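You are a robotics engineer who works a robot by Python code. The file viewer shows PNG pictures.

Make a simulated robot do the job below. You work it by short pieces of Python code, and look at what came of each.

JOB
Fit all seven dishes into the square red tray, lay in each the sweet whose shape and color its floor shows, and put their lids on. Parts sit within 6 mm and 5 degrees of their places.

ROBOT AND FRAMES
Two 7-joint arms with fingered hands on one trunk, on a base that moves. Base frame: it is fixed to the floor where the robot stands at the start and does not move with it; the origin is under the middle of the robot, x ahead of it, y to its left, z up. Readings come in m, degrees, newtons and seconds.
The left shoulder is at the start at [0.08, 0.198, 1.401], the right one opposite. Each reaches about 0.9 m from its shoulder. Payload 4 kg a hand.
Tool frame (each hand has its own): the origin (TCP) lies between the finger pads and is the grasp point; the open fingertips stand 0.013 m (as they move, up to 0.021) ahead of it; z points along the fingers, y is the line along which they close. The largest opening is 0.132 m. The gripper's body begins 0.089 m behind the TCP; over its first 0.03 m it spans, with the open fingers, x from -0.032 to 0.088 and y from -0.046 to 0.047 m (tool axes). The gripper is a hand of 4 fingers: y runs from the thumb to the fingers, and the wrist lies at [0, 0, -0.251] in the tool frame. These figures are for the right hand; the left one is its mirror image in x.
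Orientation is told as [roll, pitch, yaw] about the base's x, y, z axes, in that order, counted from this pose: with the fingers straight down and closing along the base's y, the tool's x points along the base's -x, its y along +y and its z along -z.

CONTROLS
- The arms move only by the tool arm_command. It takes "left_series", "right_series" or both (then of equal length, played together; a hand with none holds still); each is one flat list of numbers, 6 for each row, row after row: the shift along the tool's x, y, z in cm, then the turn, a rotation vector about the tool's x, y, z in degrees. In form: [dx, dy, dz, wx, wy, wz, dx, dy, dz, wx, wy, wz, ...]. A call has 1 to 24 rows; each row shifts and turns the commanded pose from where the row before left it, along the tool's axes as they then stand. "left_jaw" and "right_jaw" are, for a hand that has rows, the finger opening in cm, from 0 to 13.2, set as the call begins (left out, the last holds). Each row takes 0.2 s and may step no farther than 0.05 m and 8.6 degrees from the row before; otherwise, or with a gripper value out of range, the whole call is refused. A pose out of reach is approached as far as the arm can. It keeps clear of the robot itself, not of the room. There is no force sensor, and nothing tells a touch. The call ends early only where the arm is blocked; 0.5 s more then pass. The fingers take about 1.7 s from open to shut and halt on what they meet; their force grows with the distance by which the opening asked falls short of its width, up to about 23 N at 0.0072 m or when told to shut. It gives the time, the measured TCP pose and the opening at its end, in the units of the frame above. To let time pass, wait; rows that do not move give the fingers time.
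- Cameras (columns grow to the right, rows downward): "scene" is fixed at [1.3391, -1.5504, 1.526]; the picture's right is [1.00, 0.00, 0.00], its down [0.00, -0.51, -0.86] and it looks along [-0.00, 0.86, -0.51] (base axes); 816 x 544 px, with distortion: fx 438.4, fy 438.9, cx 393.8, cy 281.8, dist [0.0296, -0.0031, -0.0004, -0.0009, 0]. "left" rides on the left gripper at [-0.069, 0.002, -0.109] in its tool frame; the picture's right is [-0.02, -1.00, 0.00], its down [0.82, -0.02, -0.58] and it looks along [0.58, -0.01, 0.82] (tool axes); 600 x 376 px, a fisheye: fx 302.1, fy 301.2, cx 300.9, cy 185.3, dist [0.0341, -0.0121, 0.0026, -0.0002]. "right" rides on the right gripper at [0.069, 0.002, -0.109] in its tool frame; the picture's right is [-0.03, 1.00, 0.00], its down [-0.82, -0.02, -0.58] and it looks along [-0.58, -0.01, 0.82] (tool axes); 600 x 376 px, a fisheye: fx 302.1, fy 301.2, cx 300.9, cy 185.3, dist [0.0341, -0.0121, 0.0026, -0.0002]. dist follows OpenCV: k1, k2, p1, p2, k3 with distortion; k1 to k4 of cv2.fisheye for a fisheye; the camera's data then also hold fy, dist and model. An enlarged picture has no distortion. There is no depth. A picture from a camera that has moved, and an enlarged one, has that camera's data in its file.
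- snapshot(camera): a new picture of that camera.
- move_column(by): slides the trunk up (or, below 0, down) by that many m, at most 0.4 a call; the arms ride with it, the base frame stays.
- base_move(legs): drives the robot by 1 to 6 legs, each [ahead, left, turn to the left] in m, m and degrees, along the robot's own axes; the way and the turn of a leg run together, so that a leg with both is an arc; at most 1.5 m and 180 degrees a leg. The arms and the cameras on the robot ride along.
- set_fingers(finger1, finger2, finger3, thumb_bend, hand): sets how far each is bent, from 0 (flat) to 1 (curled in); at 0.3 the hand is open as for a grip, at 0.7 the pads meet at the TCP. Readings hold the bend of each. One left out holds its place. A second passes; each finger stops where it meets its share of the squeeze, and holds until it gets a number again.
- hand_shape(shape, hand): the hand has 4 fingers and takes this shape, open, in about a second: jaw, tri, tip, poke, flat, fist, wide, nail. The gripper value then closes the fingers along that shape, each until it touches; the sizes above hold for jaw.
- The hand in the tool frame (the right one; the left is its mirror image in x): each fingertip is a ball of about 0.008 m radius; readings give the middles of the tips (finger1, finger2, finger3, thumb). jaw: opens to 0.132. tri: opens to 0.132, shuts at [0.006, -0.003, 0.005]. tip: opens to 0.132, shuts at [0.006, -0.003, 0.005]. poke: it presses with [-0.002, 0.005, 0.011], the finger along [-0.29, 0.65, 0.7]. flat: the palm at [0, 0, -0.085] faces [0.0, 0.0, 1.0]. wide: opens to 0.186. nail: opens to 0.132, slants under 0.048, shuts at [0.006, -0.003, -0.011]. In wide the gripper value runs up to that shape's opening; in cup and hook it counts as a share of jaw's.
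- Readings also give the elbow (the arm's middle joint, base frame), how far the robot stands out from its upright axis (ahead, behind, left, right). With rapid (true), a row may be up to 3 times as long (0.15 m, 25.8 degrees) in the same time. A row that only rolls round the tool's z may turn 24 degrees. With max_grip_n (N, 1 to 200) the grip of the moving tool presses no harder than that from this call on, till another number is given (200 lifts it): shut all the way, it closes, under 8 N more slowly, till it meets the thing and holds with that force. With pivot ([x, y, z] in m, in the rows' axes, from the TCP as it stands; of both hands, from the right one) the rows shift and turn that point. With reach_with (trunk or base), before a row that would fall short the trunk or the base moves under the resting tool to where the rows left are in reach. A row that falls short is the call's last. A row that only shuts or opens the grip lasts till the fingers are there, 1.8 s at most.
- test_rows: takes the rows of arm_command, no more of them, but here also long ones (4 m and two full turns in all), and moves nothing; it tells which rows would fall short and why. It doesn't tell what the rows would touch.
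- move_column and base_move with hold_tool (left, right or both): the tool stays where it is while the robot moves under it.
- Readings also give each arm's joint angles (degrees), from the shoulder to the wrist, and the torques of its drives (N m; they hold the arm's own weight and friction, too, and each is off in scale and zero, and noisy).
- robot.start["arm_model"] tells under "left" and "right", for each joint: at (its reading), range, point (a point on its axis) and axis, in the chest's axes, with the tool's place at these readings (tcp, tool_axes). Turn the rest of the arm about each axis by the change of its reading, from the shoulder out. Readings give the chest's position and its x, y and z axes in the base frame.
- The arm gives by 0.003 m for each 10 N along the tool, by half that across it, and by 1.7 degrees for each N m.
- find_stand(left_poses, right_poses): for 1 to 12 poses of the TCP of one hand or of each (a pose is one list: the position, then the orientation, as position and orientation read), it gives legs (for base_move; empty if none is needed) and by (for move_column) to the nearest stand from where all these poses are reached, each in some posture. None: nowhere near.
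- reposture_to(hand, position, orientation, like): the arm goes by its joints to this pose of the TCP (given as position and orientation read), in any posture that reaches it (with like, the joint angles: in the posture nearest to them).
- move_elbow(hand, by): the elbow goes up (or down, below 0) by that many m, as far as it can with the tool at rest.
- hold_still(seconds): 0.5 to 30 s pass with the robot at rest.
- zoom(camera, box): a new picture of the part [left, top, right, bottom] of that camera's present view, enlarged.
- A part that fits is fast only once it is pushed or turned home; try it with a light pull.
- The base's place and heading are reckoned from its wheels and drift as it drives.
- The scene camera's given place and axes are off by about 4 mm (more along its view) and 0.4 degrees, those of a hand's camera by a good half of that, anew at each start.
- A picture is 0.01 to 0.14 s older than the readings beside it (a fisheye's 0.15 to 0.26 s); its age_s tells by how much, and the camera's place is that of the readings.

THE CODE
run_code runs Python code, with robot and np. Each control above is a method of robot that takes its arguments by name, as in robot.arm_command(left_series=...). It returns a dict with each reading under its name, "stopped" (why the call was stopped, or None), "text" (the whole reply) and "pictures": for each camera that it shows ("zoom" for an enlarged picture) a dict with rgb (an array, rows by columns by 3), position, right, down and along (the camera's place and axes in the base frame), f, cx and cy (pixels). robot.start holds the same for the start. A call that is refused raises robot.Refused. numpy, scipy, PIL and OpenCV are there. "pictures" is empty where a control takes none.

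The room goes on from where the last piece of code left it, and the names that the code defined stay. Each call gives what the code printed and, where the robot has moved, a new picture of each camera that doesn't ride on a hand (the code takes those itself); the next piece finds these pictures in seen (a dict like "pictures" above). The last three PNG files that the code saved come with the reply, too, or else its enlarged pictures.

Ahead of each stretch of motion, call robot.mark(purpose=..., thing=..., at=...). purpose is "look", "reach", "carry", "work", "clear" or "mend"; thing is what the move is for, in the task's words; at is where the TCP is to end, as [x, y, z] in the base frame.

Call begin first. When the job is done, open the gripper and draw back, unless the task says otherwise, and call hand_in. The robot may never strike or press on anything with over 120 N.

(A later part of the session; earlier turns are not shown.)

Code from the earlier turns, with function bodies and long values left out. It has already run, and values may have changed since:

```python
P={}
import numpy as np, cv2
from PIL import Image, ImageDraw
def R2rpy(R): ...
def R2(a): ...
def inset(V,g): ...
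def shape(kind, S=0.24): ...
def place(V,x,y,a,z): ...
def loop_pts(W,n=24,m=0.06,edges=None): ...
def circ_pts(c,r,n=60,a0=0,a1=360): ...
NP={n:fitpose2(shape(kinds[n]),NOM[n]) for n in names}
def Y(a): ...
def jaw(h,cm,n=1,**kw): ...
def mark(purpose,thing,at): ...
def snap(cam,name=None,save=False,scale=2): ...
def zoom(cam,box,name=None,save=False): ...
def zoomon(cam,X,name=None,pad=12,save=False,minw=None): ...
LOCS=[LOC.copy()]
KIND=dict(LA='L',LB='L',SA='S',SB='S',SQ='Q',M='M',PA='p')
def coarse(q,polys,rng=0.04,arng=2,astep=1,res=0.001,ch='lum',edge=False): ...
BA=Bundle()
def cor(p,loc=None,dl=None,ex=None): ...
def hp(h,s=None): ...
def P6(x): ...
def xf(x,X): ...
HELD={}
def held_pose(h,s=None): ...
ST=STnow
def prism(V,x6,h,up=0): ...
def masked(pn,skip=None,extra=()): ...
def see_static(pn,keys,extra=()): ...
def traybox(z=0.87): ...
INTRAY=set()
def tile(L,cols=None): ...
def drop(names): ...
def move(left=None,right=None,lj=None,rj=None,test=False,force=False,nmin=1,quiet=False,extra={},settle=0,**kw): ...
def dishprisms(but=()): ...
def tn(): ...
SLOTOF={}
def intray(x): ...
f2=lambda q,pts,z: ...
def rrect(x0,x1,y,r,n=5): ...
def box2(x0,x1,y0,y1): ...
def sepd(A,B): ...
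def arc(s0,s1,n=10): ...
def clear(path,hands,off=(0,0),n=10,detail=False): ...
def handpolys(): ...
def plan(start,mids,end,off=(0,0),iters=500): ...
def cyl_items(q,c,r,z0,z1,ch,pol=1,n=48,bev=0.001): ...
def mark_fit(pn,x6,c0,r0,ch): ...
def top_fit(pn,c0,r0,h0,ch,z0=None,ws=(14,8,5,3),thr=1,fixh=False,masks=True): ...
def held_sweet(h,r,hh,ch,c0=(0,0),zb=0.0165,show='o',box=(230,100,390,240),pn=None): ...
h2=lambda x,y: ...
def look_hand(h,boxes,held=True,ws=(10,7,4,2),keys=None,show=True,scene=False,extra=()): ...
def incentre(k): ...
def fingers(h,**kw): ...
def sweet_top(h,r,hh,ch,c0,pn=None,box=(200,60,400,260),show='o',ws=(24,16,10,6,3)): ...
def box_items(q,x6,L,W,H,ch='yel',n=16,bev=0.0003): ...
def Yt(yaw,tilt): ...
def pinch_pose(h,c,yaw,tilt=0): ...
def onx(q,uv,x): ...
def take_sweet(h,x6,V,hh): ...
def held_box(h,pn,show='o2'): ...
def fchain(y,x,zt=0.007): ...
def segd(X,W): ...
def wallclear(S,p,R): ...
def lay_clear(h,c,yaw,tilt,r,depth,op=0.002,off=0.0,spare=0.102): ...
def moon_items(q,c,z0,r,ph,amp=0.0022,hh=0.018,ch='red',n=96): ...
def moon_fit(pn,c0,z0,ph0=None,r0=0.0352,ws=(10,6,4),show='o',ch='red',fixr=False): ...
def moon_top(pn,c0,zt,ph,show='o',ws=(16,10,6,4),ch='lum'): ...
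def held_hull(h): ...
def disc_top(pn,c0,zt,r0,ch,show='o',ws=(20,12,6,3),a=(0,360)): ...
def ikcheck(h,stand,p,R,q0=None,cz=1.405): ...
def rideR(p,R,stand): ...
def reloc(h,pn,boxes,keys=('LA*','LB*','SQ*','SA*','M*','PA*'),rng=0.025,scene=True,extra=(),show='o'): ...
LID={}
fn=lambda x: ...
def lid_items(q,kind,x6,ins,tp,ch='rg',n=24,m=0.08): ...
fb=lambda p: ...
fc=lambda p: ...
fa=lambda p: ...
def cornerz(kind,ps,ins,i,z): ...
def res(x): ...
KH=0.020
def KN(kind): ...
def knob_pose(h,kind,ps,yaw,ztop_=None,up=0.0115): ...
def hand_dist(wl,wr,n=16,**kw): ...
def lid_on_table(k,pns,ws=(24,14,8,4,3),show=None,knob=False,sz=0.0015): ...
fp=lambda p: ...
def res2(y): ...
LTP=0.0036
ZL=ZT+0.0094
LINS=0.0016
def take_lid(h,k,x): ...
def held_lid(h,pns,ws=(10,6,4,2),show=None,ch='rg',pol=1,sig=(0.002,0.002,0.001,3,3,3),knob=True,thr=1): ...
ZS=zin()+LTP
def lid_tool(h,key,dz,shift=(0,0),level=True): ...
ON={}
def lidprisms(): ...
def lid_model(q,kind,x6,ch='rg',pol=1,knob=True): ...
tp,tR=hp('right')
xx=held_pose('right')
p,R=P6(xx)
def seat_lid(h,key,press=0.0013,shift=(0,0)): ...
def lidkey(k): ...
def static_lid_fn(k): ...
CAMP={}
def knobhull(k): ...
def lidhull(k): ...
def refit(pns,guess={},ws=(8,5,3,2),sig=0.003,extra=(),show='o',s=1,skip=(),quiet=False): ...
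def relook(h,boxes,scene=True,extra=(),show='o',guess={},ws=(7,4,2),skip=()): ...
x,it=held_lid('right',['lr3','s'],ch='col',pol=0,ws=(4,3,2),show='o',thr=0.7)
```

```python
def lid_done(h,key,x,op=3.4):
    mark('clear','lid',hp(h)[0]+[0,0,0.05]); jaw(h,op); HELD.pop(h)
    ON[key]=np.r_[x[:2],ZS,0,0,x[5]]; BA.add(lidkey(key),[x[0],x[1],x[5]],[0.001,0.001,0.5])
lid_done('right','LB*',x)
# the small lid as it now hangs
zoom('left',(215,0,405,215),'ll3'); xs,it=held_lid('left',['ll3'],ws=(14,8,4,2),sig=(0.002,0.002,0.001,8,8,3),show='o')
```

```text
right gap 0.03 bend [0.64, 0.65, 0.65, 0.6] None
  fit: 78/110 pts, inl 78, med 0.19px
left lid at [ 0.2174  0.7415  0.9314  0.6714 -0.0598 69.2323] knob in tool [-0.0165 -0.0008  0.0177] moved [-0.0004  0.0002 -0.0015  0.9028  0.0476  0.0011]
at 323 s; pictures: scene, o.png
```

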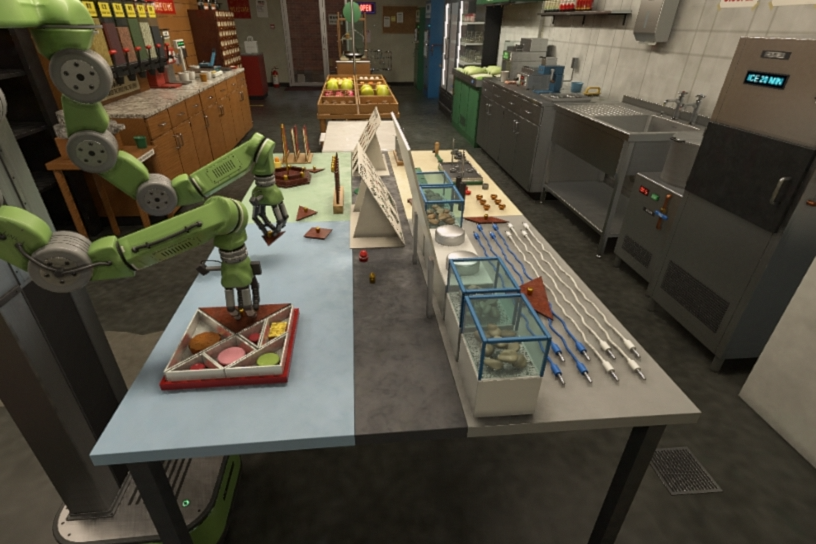

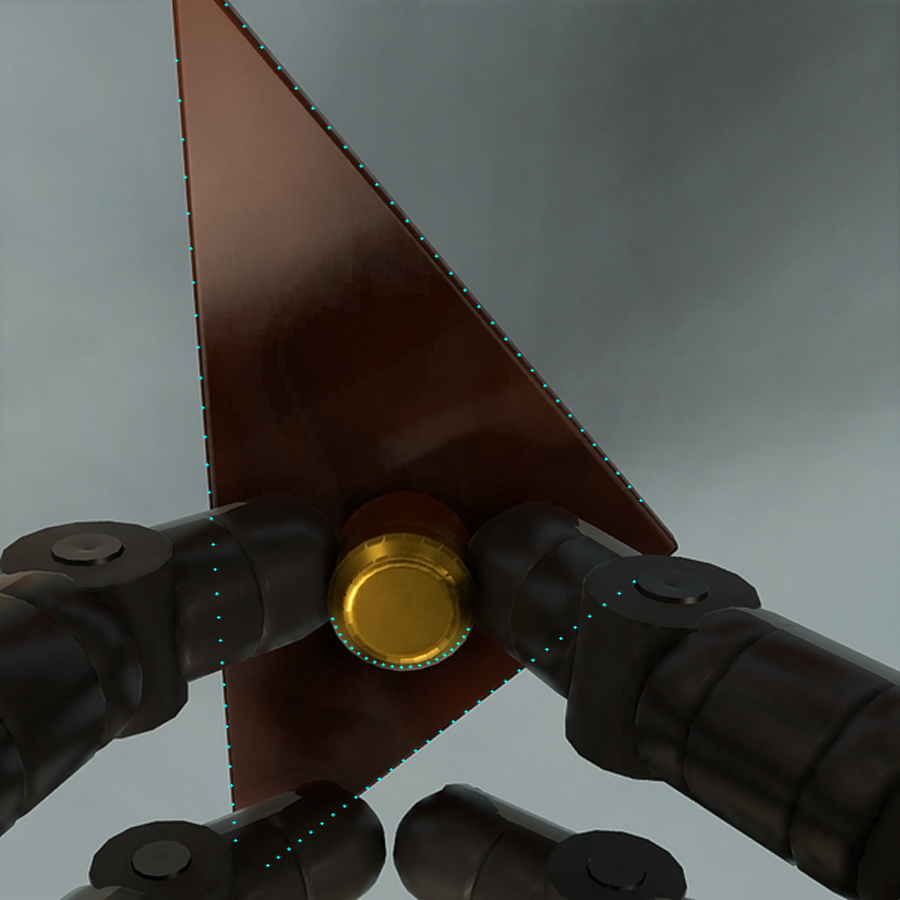

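```python
pl,Rl=lid_tool('left','SA*',0.014,level=False); r0,Rr0=hp('right'); l0,Rl0=hp('left'); print(pl,R2rpy(Rl))
mark('carry','small lid',pl-[0,0,0.014])
wr=[(r0+[0,0,0.012],Rr0,0.06),(r0+[0,-0.002,0.045],Rr0,0.12),(np.array([0.21,0.12,0.965]),10,0.24),(np.array([0.09,-0.07,0.965]),15,0.2)]
wl=[(l0+[0,-0.01,0.003],Rl0,0.02),(np.array([0.22,0.5,0.965]),215,0.2),(pl+[0.012,0.05,0.04],Rl,0.2),(pl+[0,0,0.015],Rl,0.1),(pl,Rl,0.07)]
hand_dist(wl,wr)
move(left=wl,right=wr,settle=2)
n=relook('left',[(20,0,290,270),(310,0,600,290)],show='o2',skip=['SA*'],ws=(7,4,2))
zoom('left',(215,0,405,215),'ll3'); x,it=held_lid('left',['ll3','s'],ch='col',pol=0,ws=(4,3,2),show='o',thr=0.7); print('dish',BA.x['SA*'].round(4),ZS)
```

```text
[0.1547 0.1887 0.9272] [  0.       0.     179.9113]
[0.4, 0.4, 0.39, 0.37, 0.34, 0.33, 0.32, 0.31, 0.3, 0.29, 0.27, 0.25, 0.23, 0.23, 0.24, 0.26, 0.27]
left [0.1568 0.1899 0.9263] [  -0.3   -0.1 -179.8] gap 0.009 q [-56.7, 29.7, 7.7, 63.8, 135.2, 126.5, 102.2]
right [ 0.091  -0.0707  0.9634] [ 0.1  0.  14.9] gap 0.034 q [54.0, -27.3, 72.7, 59.9, 130.8, 133.4, -28.2]
base [-0.208  0.429 -0.302] chest z 1.412 t 328.9 stopped None
pts 920 inl 891 med 0.16
dishes {'L1': ([-1.5, 0.1], -0.0), 'M': ([1.3, -1.0], -0.1), 'P': ([1.3, 1.1], 0.4), 'S2': ([1.2, 2.6], -0.0), 'Q': ([0.1, -0.8], -0.3)} lids {'L2': ([-1.5, 0.6], -0.4)}
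left [0.1567 0.1889 0.9253] [  -0.17   -0.14 -179.73]
  fit: 128/200 pts, inl 118, med 0.28px
left lid at [ 0.1404  0.1845  0.9085  0.7513 -0.0737  0.1879] knob in tool [-0.0163 -0.0005  0.0168] moved [ 0.0002 -0.0003  0.0009 -0.2177 -0.1595  0.1161]
dish [ 0.1382  0.1847 -0.2882] 0.8954862200011023
at 329 s; pictures: scene, o2.png, o.png
```

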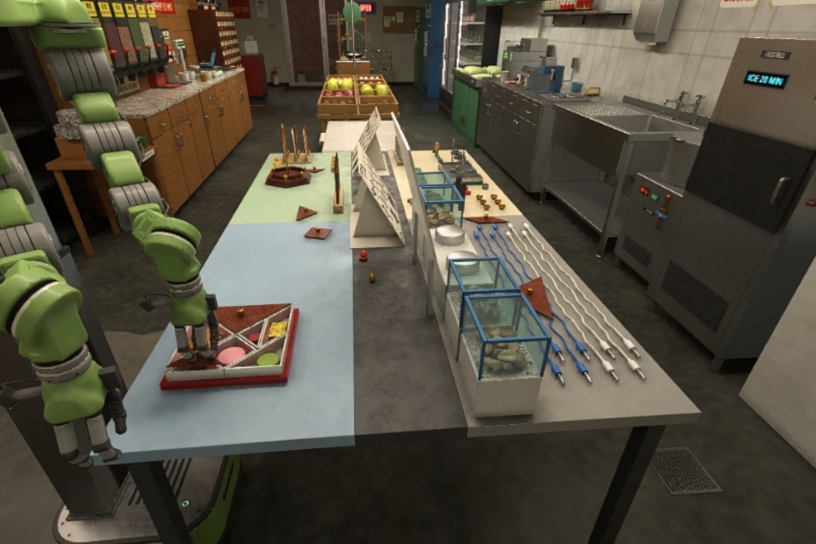

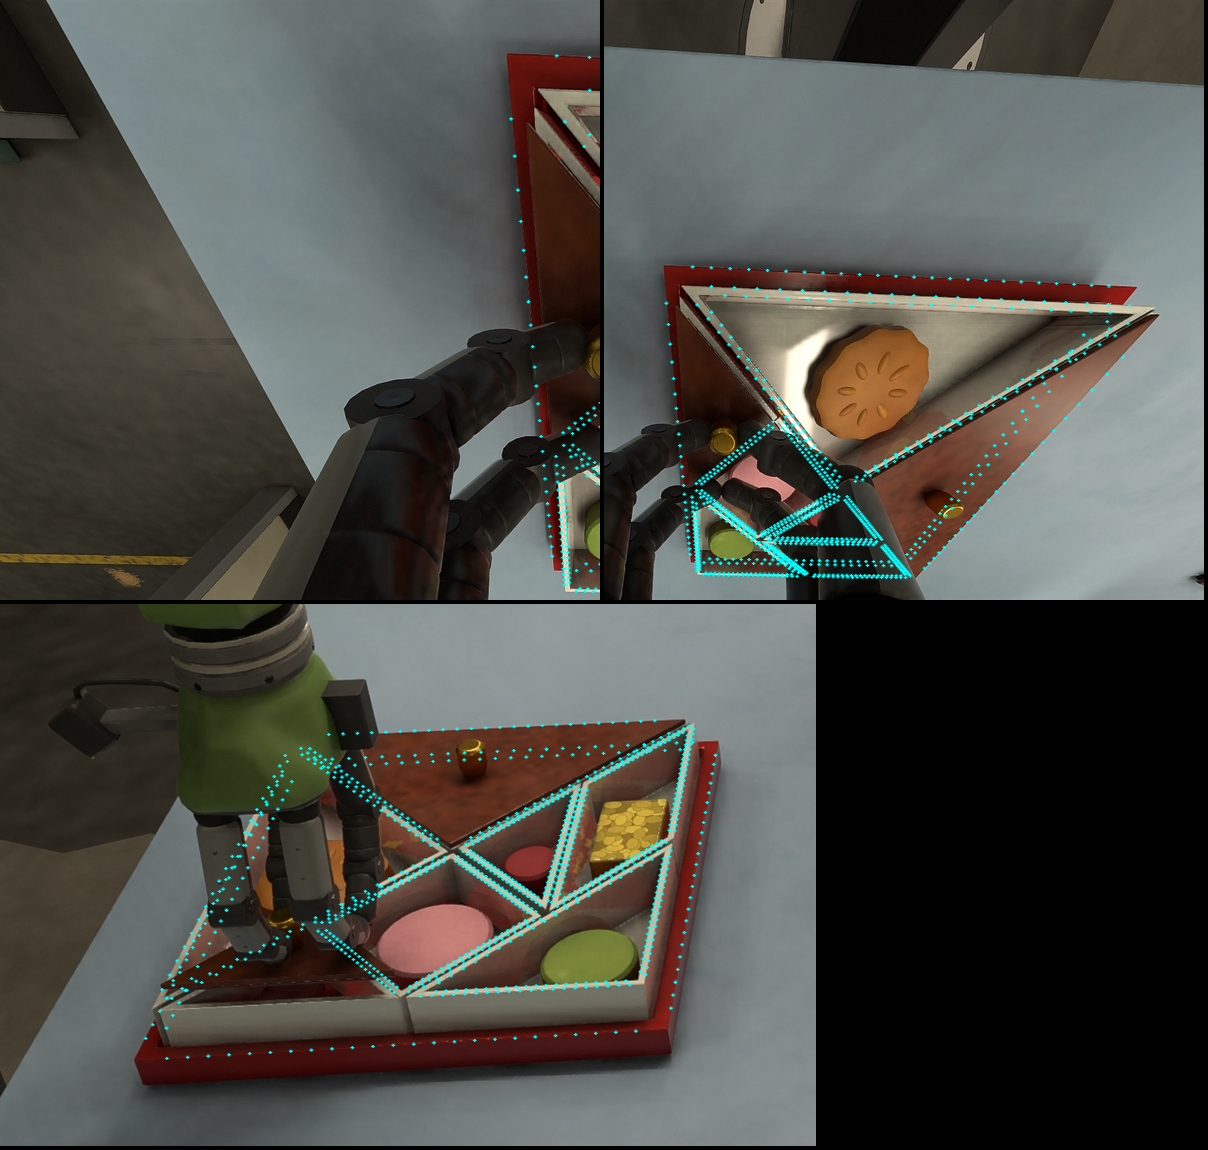

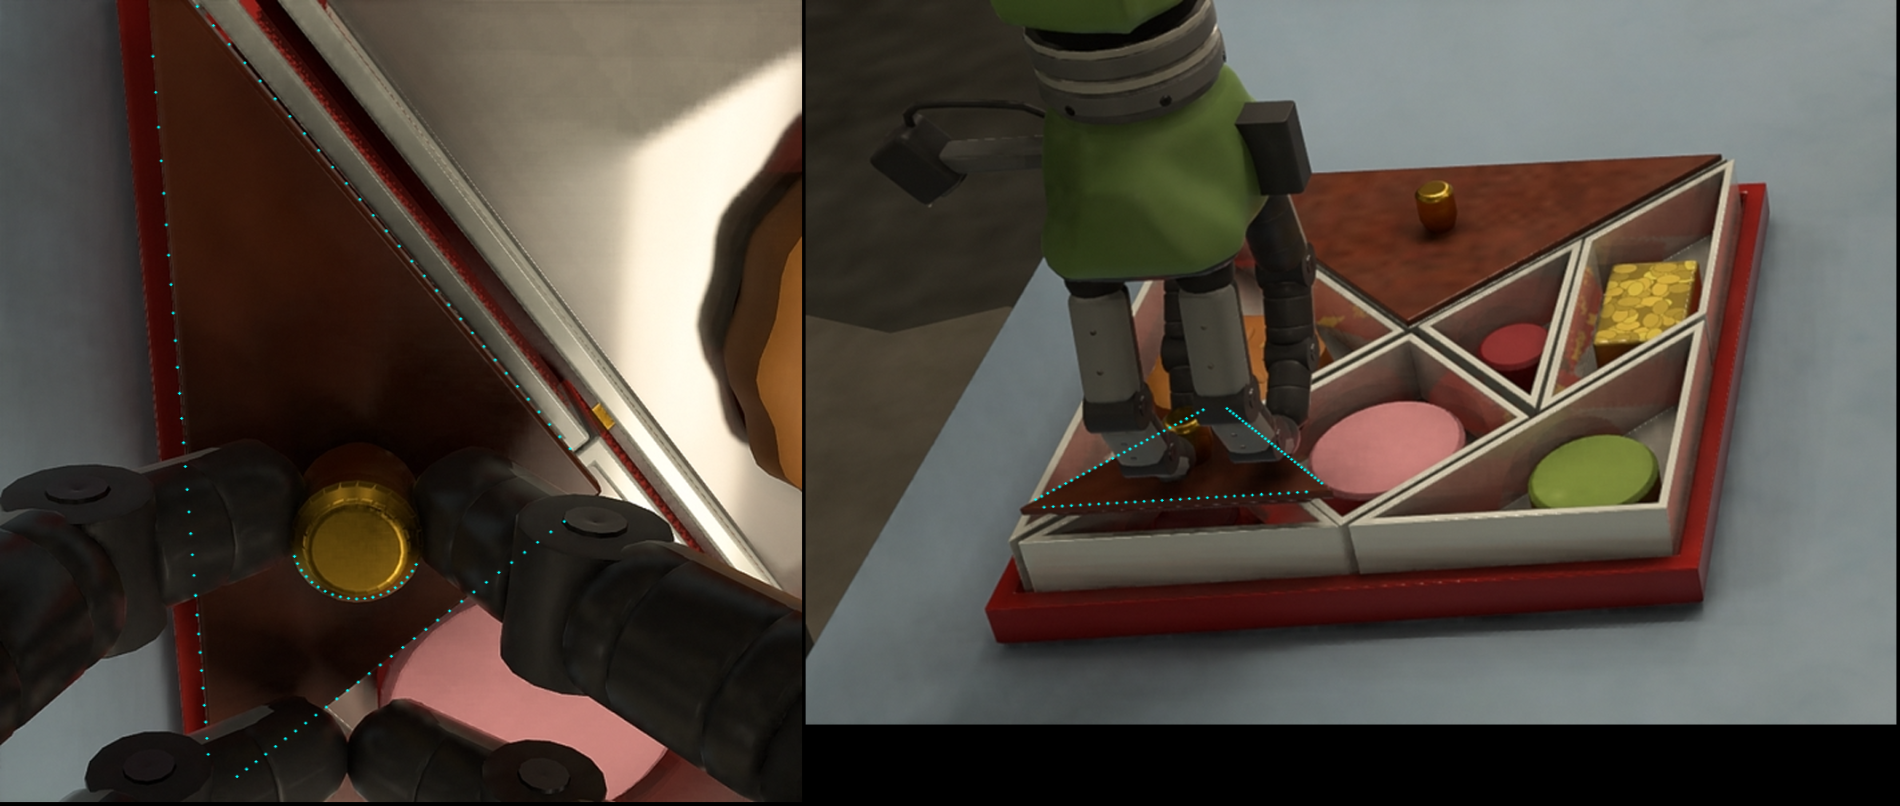

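```python
def seated(h,key,boxes,lb,show='o'):
    n=relook(h,boxes,show=None,skip=[key],ws=(5,3,2)); zoom(h,lb,'lchk')
    x,it=held_lid(h,['lchk','s'],ch='col',pol=0,ws=(4,3,2),show=show,thr=0.7); d=BA.x[key]; per={'Q':90,'p':180}.get(KIND[key],360)
    e=x[:3]-[d[0],d[1],ZS]; ea=(x[5]-d[2]+per/2)%per-per/2; print('error',e.round(4),'tilt',x[3:5].round(1),'turn',round(ea,2))
    assert abs(e[2])<0.002 and np.abs(x[3:5]).max()<2.0 and np.linalg.norm(e[:2])<0.003 and abs(ea)<2
    return x
seat_lid('left','SA*',shift=(-0.0003,-0.0003))
x=seated('left','SA*',[(310,0,600,290)],(215,0,405,215))
lid_done('left','SA*',x)
```

```text
down 0.0143
left [0.1535 0.1878 0.9122] [  0.4   -0.3  179.81] gap 0.009 q [-56.8, 29.7, 6.3, 63.3, 137.8, 122.9, 104.0]
base [-0.208  0.427 -0.194] chest z 1.4121 t 330.3 stopped None
pts 870 inl 858 med 0.14
dishes {'L1': ([-1.5, 0.1], -0.1), 'M': ([1.3, -1.0], -0.1), 'P': ([1.3, 1.0], 0.4), 'S2': ([1.2, 2.6], -0.0), 'Q': ([0.0, -0.8], -0.3)} lids {'L2': ([-1.8, -0.0], -0.2)}
left [0.1538 0.1893 0.9122] [  0.36  -0.35 179.78]
  fit: 129/200 pts, inl 118, med 0.29px
left lid at [ 0.1378  0.1851  0.8961  0.1469  0.067  -0.3364] knob in tool [-0.0159 -0.0006  0.0162] moved [ 0.0005  0.0001  0.0006 -0.0811 -0.0676 -0.0303]
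error [-0.0004  0.0004  0.0006] tilt [0.1 0.1] turn -0.05
left gap 0.0353 bend [0.6, 0.6, 0.6, 0.59] None
at 332 s; pictures: scene, o.png
```

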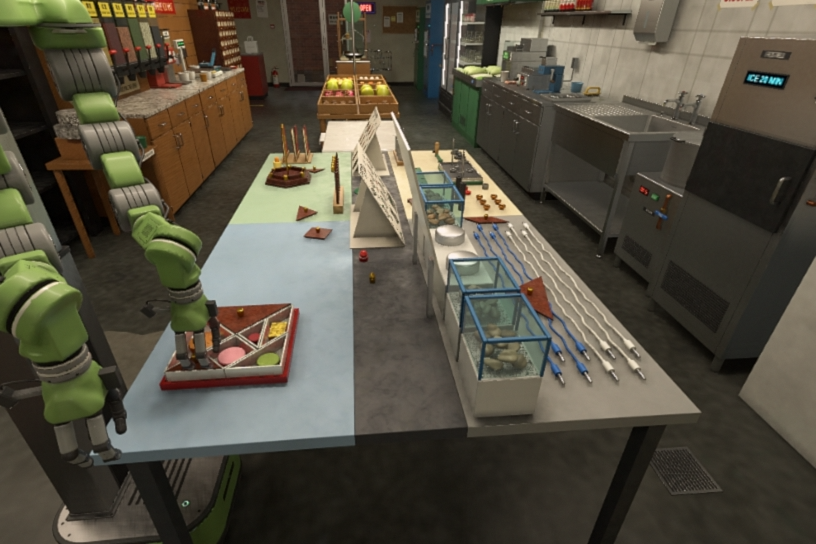

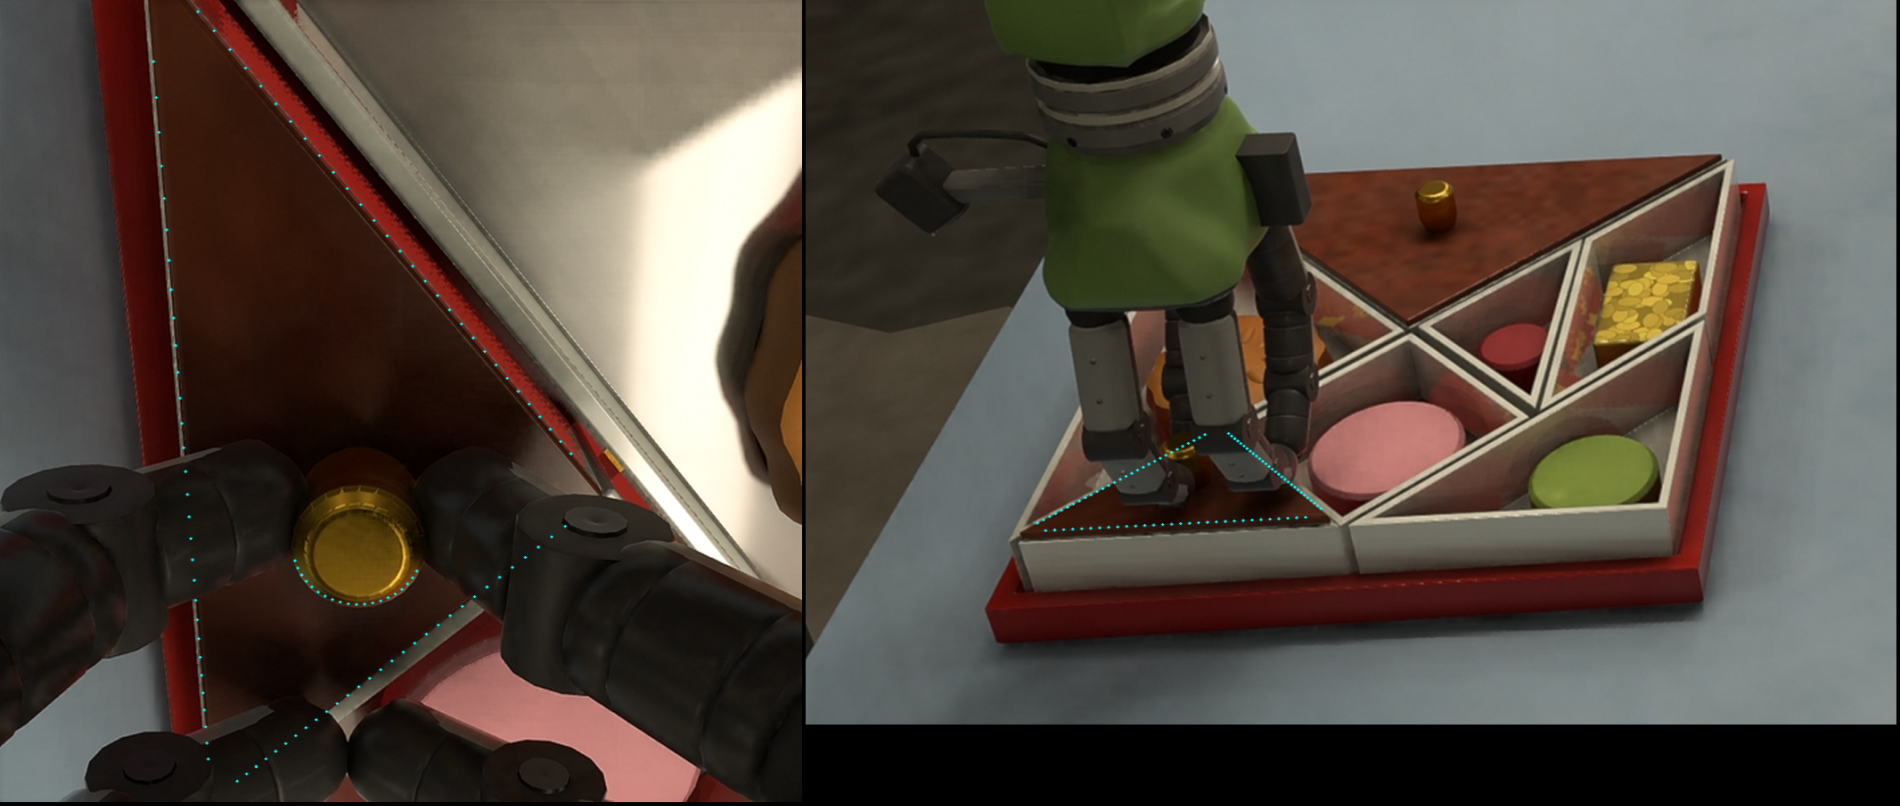

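```python
ZS=0.8958; LTP=0.0038; BA.add('zs',ZS,0.001)
zoomon('scene',np.vstack([place(shape('Q'),*LID['q'],ZL),[*LID['q'][:2],ZL+0.025]]),'qs'); xq,_=lid_on_table('q',['qs'],ws=(8,5,3),sz=0.0001); LID['q']=xq[:3]
yq=180+(LID['q'][2]-(BA.x['SQ*'][2]-90))
pl,Rl=knob_pose('left','Q',LID['q'],yq); l0,Rl0=hp('left'); print(yq,pl)
mark('reach','square lid',pl)
move(left=[(l0+[0,0,0.012],Rl0,0.06),(l0+[0.002,0.004,0.045],Rl0,0.12),(np.array([0.3,0.5,0.96]),235,0.25),(pl+[-0.005,-0.04,0.06],Rl,0.25),(pl+[0,0,0.035],Rl,0.1)],lj=4.0,settle=2)
zoom('left',(195,0,405,200),'ll'); xl,it=lid_on_table('q',['ll'],sz=0.0007,show='o')
```

```text
fit: 116/120 pts, inl 59, med 0.78px
q [ 0.3439  0.9207 71.7463  0.8603] was [ 0.3468  0.9261 72.0496]
297.03802945382296 [0.3357 0.9367 0.8769]
left [0.3389 0.9368 0.913 ] [  0.2   -0.2  -63.28] gap 0.0411 q [33.9, 43.5, -2.3, 51.2, 143.5, 112.7, 135.9]
base [-0.208  0.427 -0.183] chest z 1.4113 t 337.4 stopped None
  fit: 94/120 pts, inl 94, med 0.05px
q [ 0.3446  0.9237 71.7755  0.8616] was [ 0.3439  0.9207 71.7463]
at 337 s; pictures: scene, o.png
```

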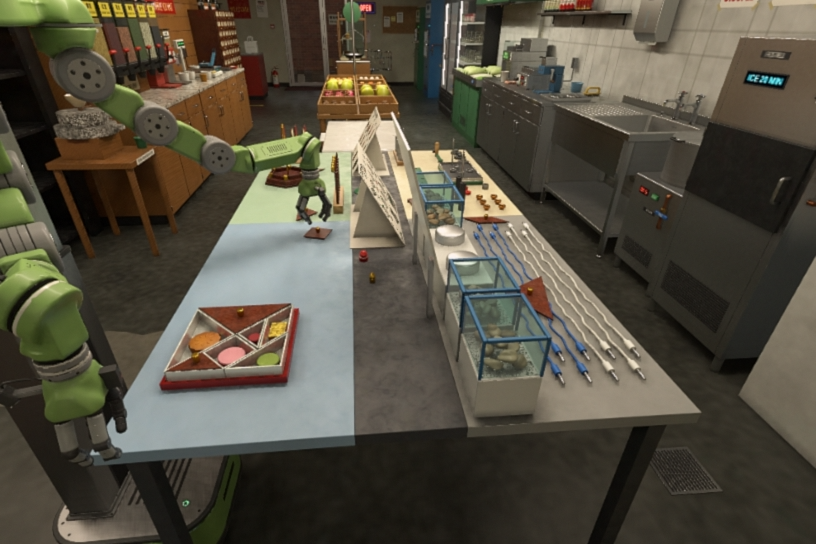

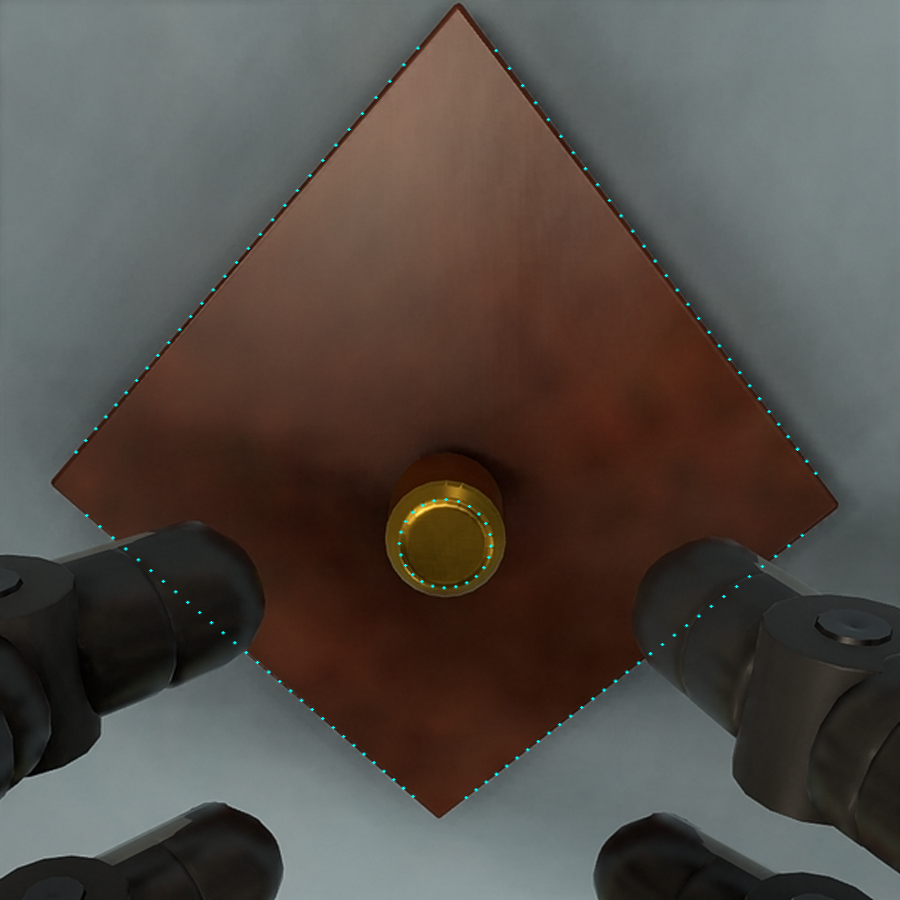

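```python
zoomon('scene',np.vstack([traybox(0.85),traybox(0.915)]),'sv')
Image.fromarray(cv2.resize(P['sv']['rgb'][60:500,80:770],None,fx=2.6,fy=2.6,interpolation=cv2.INTER_CUBIC)).save('o2.png')
pl,Rl=knob_pose('left','Q',xl,yq,xl[3])
move(left=[(pl+[0,0,0.02],Rl,0.05),(pl,Rl,0.04)]); jaw('left',0.8); print(ST['left_fingertips'])
LID['q']=xl[:3]; zoom('left',(170,20,430,240),'ll2'); xl2,_=lid_on_table('q',['ll2'],ws=(10,6,4,2),sz=0.001); take_lid('left','q',xl2); HELD['left']['ang']=-45
_,i1=held_lid('left',['ll2'])
assert 0.011<abs(ST['left_fingertips'][0][1])<0.017
pl,Rl=lid_tool('left','SQ*',0.016,level=False); l0,Rl0=hp('left'); print(pl,R2rpy(Rl))
mark('carry','square lid',pl-[0,0,0.016])
move(left=[(l0+[0,0,0.01],Rl0,0.04),(l0+[-0.003,-0.006,0.075],Rl0,0.12),(np.array([0.3,0.5,0.968]),235,0.24),(pl+[0.012,0.04,0.036],Rl,0.2),(pl+[0,0,0.018],Rl,0.1),(pl,Rl,0.07)],settle=2)
n=relook('left',[(60,0,290,270),(310,0,600,290)],show=None,skip=['SQ*'],ws=(7,4,2))
zoom('left',(170,20,430,240),'ll3'); x,it=held_lid('left',['ll3','s'],ch='col',pol=0,ws=(4,3,2),show='o',thr=0.7); print('dish',BA.x['SQ*'].round(4),ZS)
```

```text
left [0.3372 0.9406 0.8766] [ -0.4    0.   -62.88] gap 0.0411 q [34.1, 48.1, -6.7, 42.7, 148.5, 101.7, 141.5]
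base [-0.208  0.427 -0.183] chest z 1.4113 t 339.0 stopped None
left gap 0.0159 bend [0.69, 0.72, 0.72, 0.65] None
[[-0.0184, 0.0111, 0.003], [0.0173, 0.0044, 0.0009], [0.0186, -0.0042, 0.0008], [-0.0182, -0.0135, 0.0047]]
  fit: 68/120 pts, inl 68, med 0.03px
q [ 0.3437  0.9245 71.755   0.8599] was [ 0.3446  0.9237 71.7755]
  fit: 88/140 pts, inl 87, med 0.06px
left lid at [ 0.3437  0.9245  0.8601 -0.223   0.2367 71.7578] knob in tool [-0.0165 -0.001   0.0164] moved [-0.      0.      0.0002 -0.223   0.2367  0.0027]
[0.2136 0.2234 0.9282] [   0.       0.    -179.996]
left [0.215  0.2224 0.9262] [  -0.1     0.1  -179.68] gap 0.0078 q [-49.5, 31.5, 7.0, 63.0, 135.1, 126.6, 95.0]
base [-0.208  0.427 -0.183] chest z 1.406 t 347.2 stopped None
pts 759 inl 719 med 0.16
dishes {'L1': ([-1.6, -0.1], -0.0), 'M': ([1.3, -1.0], -0.1), 'P': ([1.3, 1.1], 0.4), 'S2': ([1.2, 2.4], -0.0)} lids {'L2': ([-2.7, -0.8], 0.0), 'S1': ([0.5, -0.4], -0.5)}
left [0.2142 0.2228 0.9265] [  -0.02    0.06 -179.7 ]
  fit: 119/260 pts, inl 94, med 0.23px
left lid at [  0.1973   0.2242   0.9109   1.1553   0.9383 -45.4327] knob in tool [-0.0169 -0.0014  0.0156] moved [-0.0004  0.0004  0.0008  1.5286  0.98   -0.4329]
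dish [ 0.1971  0.2245 44.7083] 0.8958
at 347 s; pictures: scene, o2.png, o.png
```

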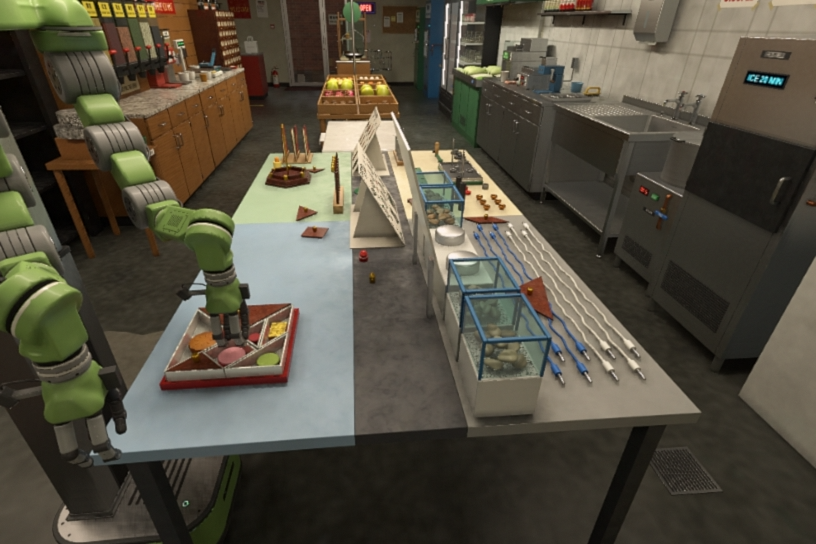

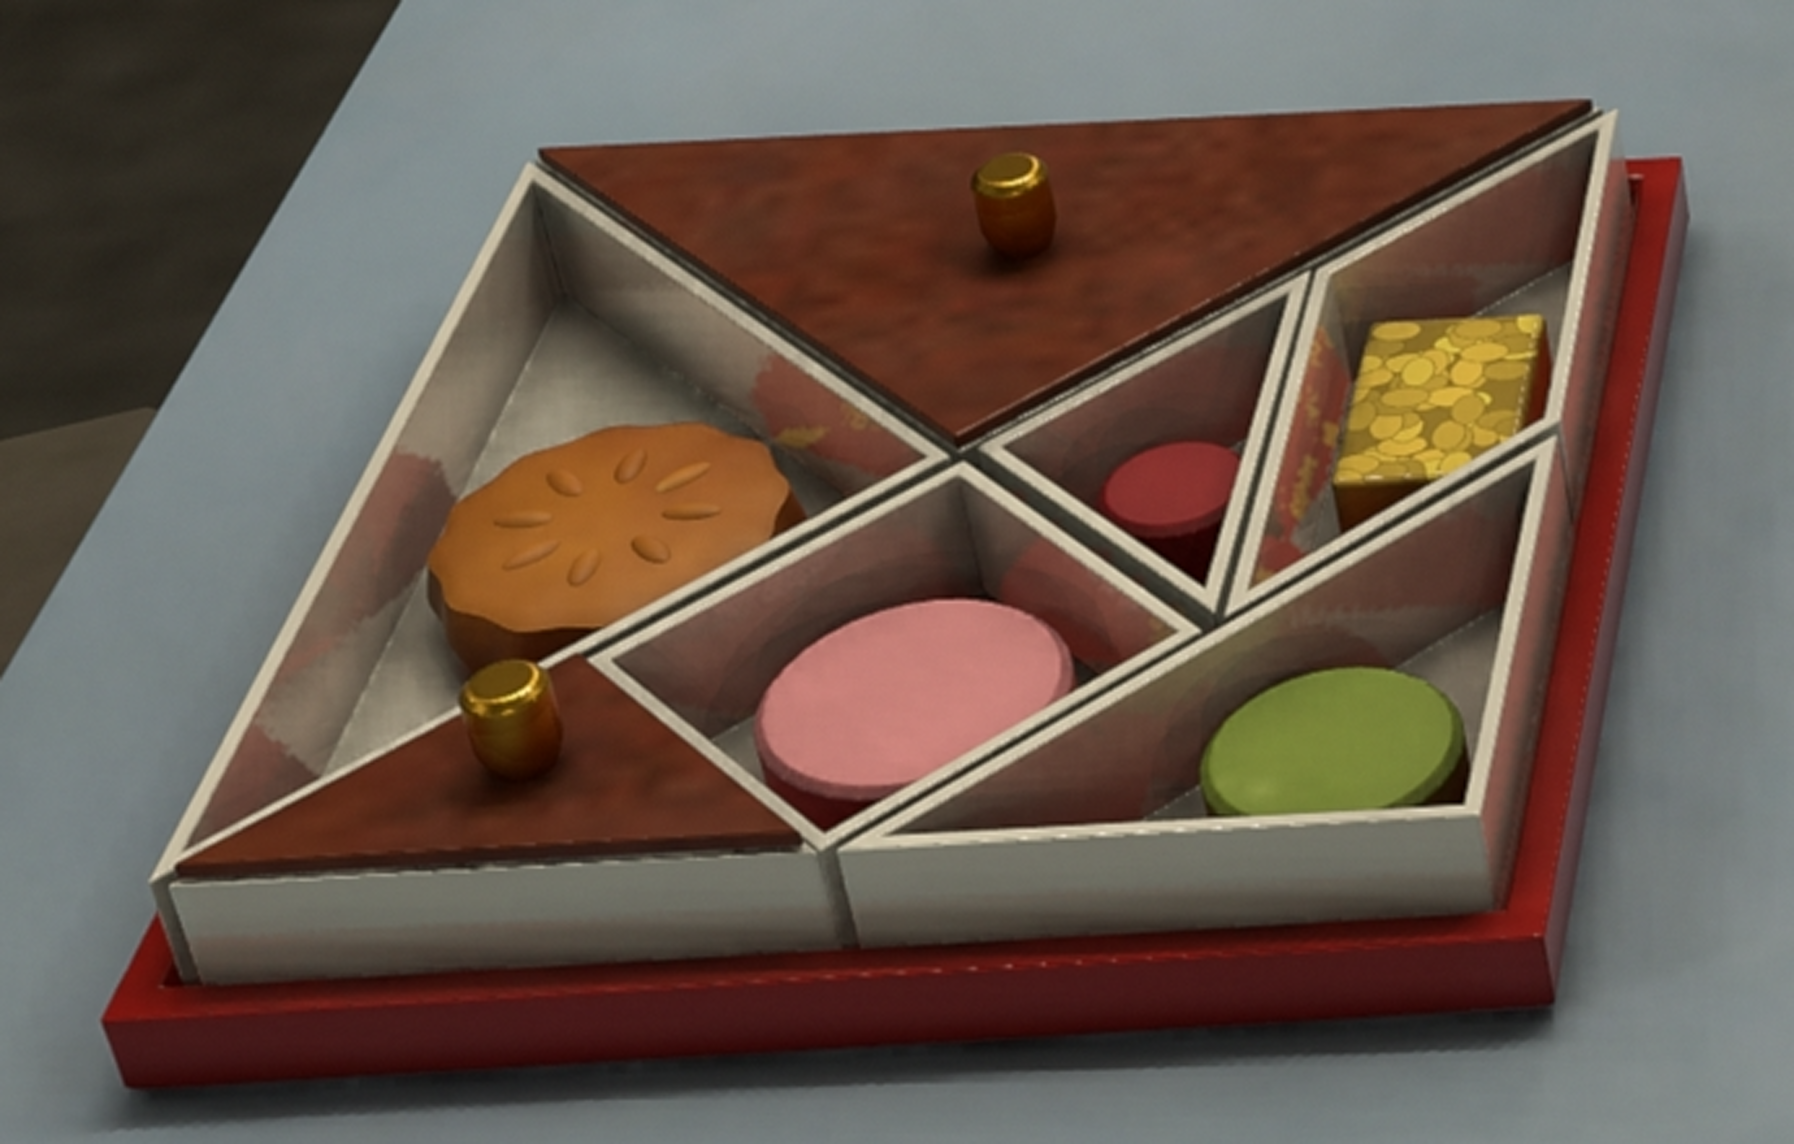

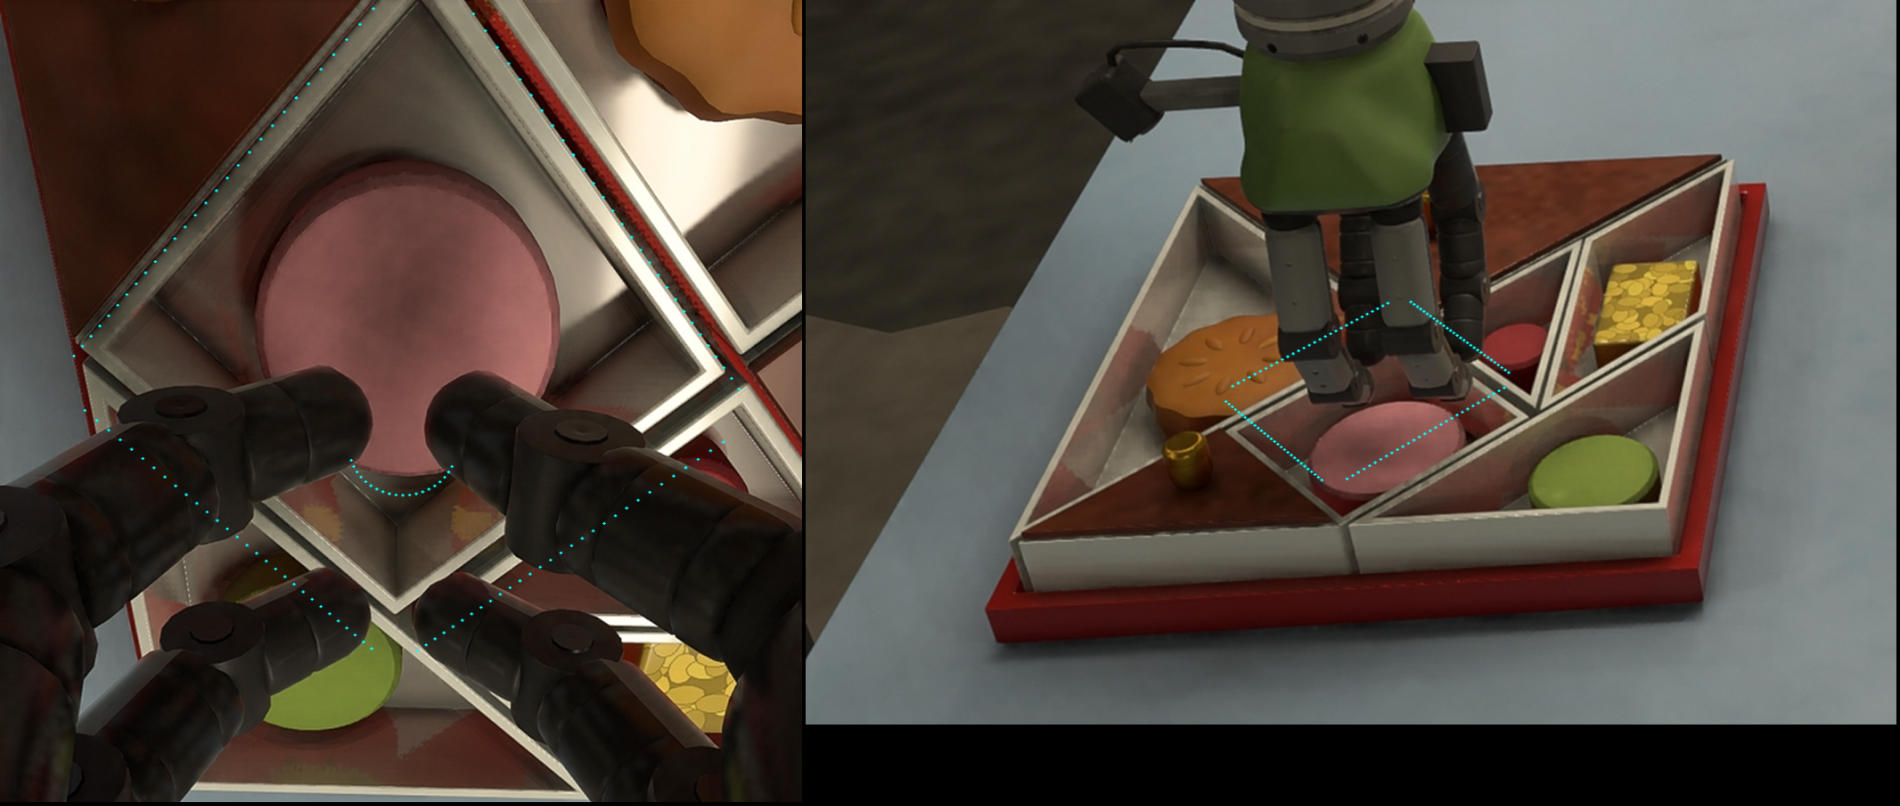

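```python
HELD.pop('left'); old=LID['q'].copy()
zoomon('scene',np.vstack([place(shape('Q'),*LID['q'],ZL),[*LID['q'][:2],ZL+0.025]]),'qs2')
Image.fromarray(tile([P['qs']['rgb'],P['qs2']['rgb']])).save('o2.png')
q=cor(P['qs2']); d,a,c,sc=coarse(q,[place(inset(shape('Q'),LINS),*old,ZL)],rng=0.03,arng=16,astep=2,ch='rg',edge=1); print(d,a,sc)
LID['q']=old+[*d,a]; xq,_=lid_on_table('q',['qs2'],ws=(8,5,3),sz=0.0001,show='o'); print('moved',(xq[:3]-[0.3439,0.9207,71.75]).round(4))
print(ST['left_fingertips'])
```

```text
[-0.01   0.007] 6.0 20.469297
  fit: 108/120 pts, inl 59, med 0.44px
q [ 0.332   0.9286 76.7635  0.8603] was [ 0.3346  0.9307 77.7755]
moved [-0.0119  0.0079  5.0135]
[[-0.018, 0.012, 0.0047], [0.0183, 0.0117, 0.0052], [0.018, -0.0114, 0.0053], [-0.0177, -0.0123, 0.0043]]
at 347 s; pictures: o2.png, o.png
```

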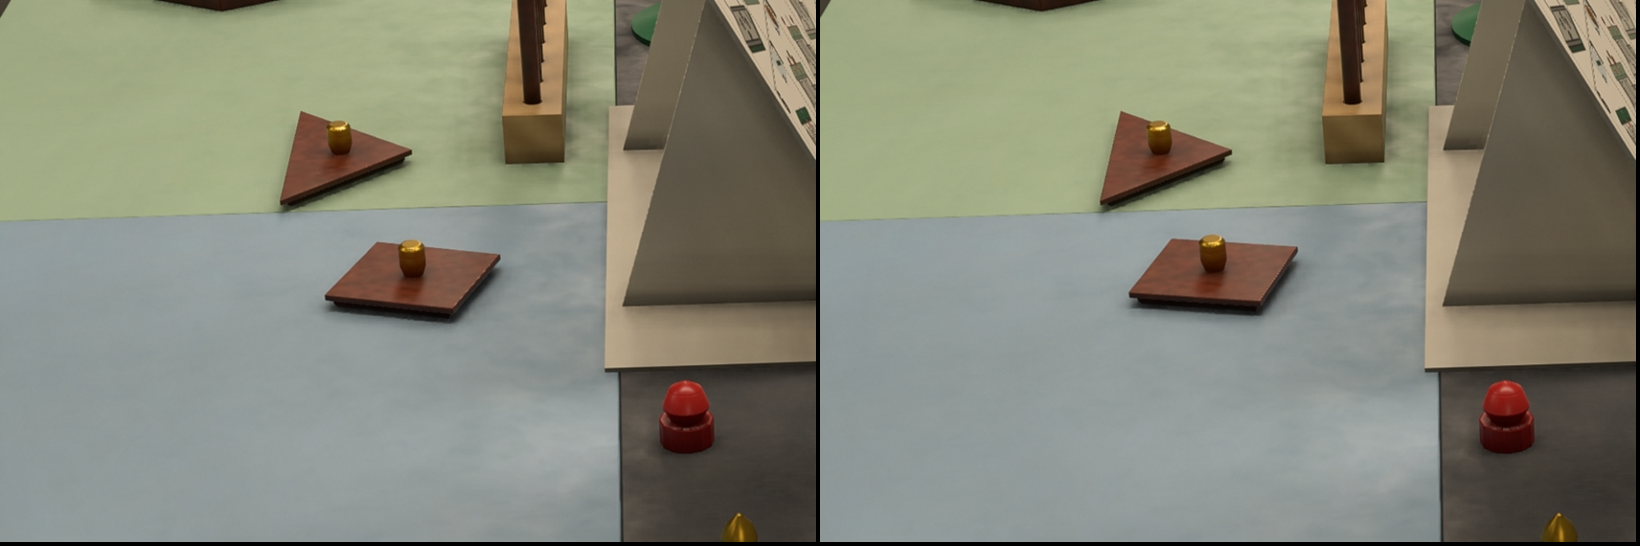

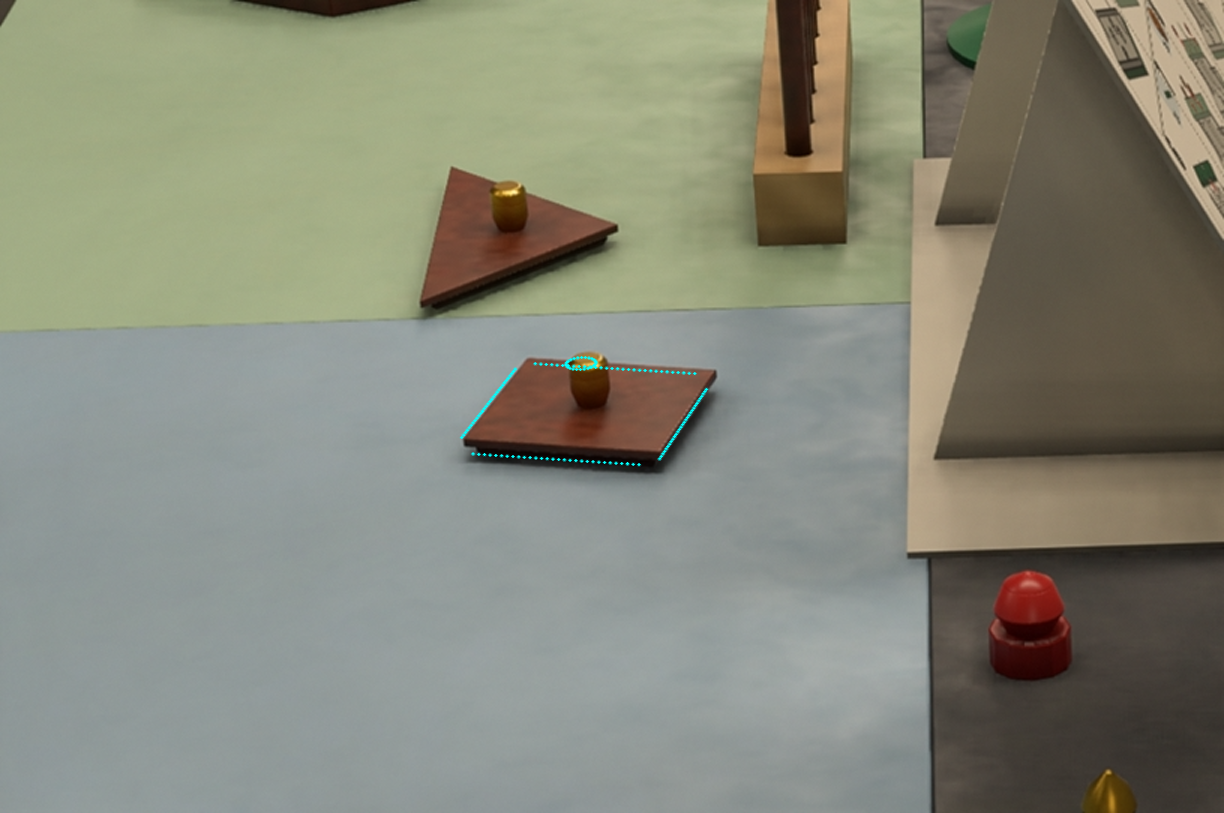

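```python
LID['q']=np.array([0.3365,0.937,77.])
PBm={'right':np.array([-0.018,0,0.005]),'left':np.array([0.018,0,0.005])}
def knob_pose(h,kind,ps,yaw,ztop_=None,up=0.013):
    c=np.r_[R2(ps[2])@KN(kind)[:2]+ps[:2],(ZL if ztop_ is None else ztop_)+up]; R=Y(yaw); return c-R@PBm[h],R
yq=270; pl,Rl=knob_pose('left','Q',LID['q'],yq); l0,Rl0=hp('left')
mark('mend','square lid',pl)
move(left=[(l0+[0.002,0.004,0.03],Rl0,0.12),(np.array([0.3,0.5,0.96]),222,0.25),(pl+[-0.005,-0.04,0.055],Rl,0.25),(pl+[0,0,0.03],Rl,0.1)],lj=4.0,settle=2,extra=dict(max_grip_n=14))
zoom('left',(190,50,410,250),'ll'); xl,it=lid_on_table('q',['ll'],sz=0.0007,show='o')
```

```text
left [0.339  0.9199 0.91  ] [ -0.1   -0.2  -90.07] gap 0.04 q [32.2, 40.3, 0.3, 54.0, 141.3, 116.2, 108.9]
base [-0.208  0.427 -0.173] chest z 1.4054 t 352.4 stopped None
  fit: 76/120 pts, inl 71, med 0.10px
q [ 0.3329  0.9331 76.5628  0.8595] was [ 0.3365  0.937  77.    ]
at 352 s; pictures: scene, o.png
```

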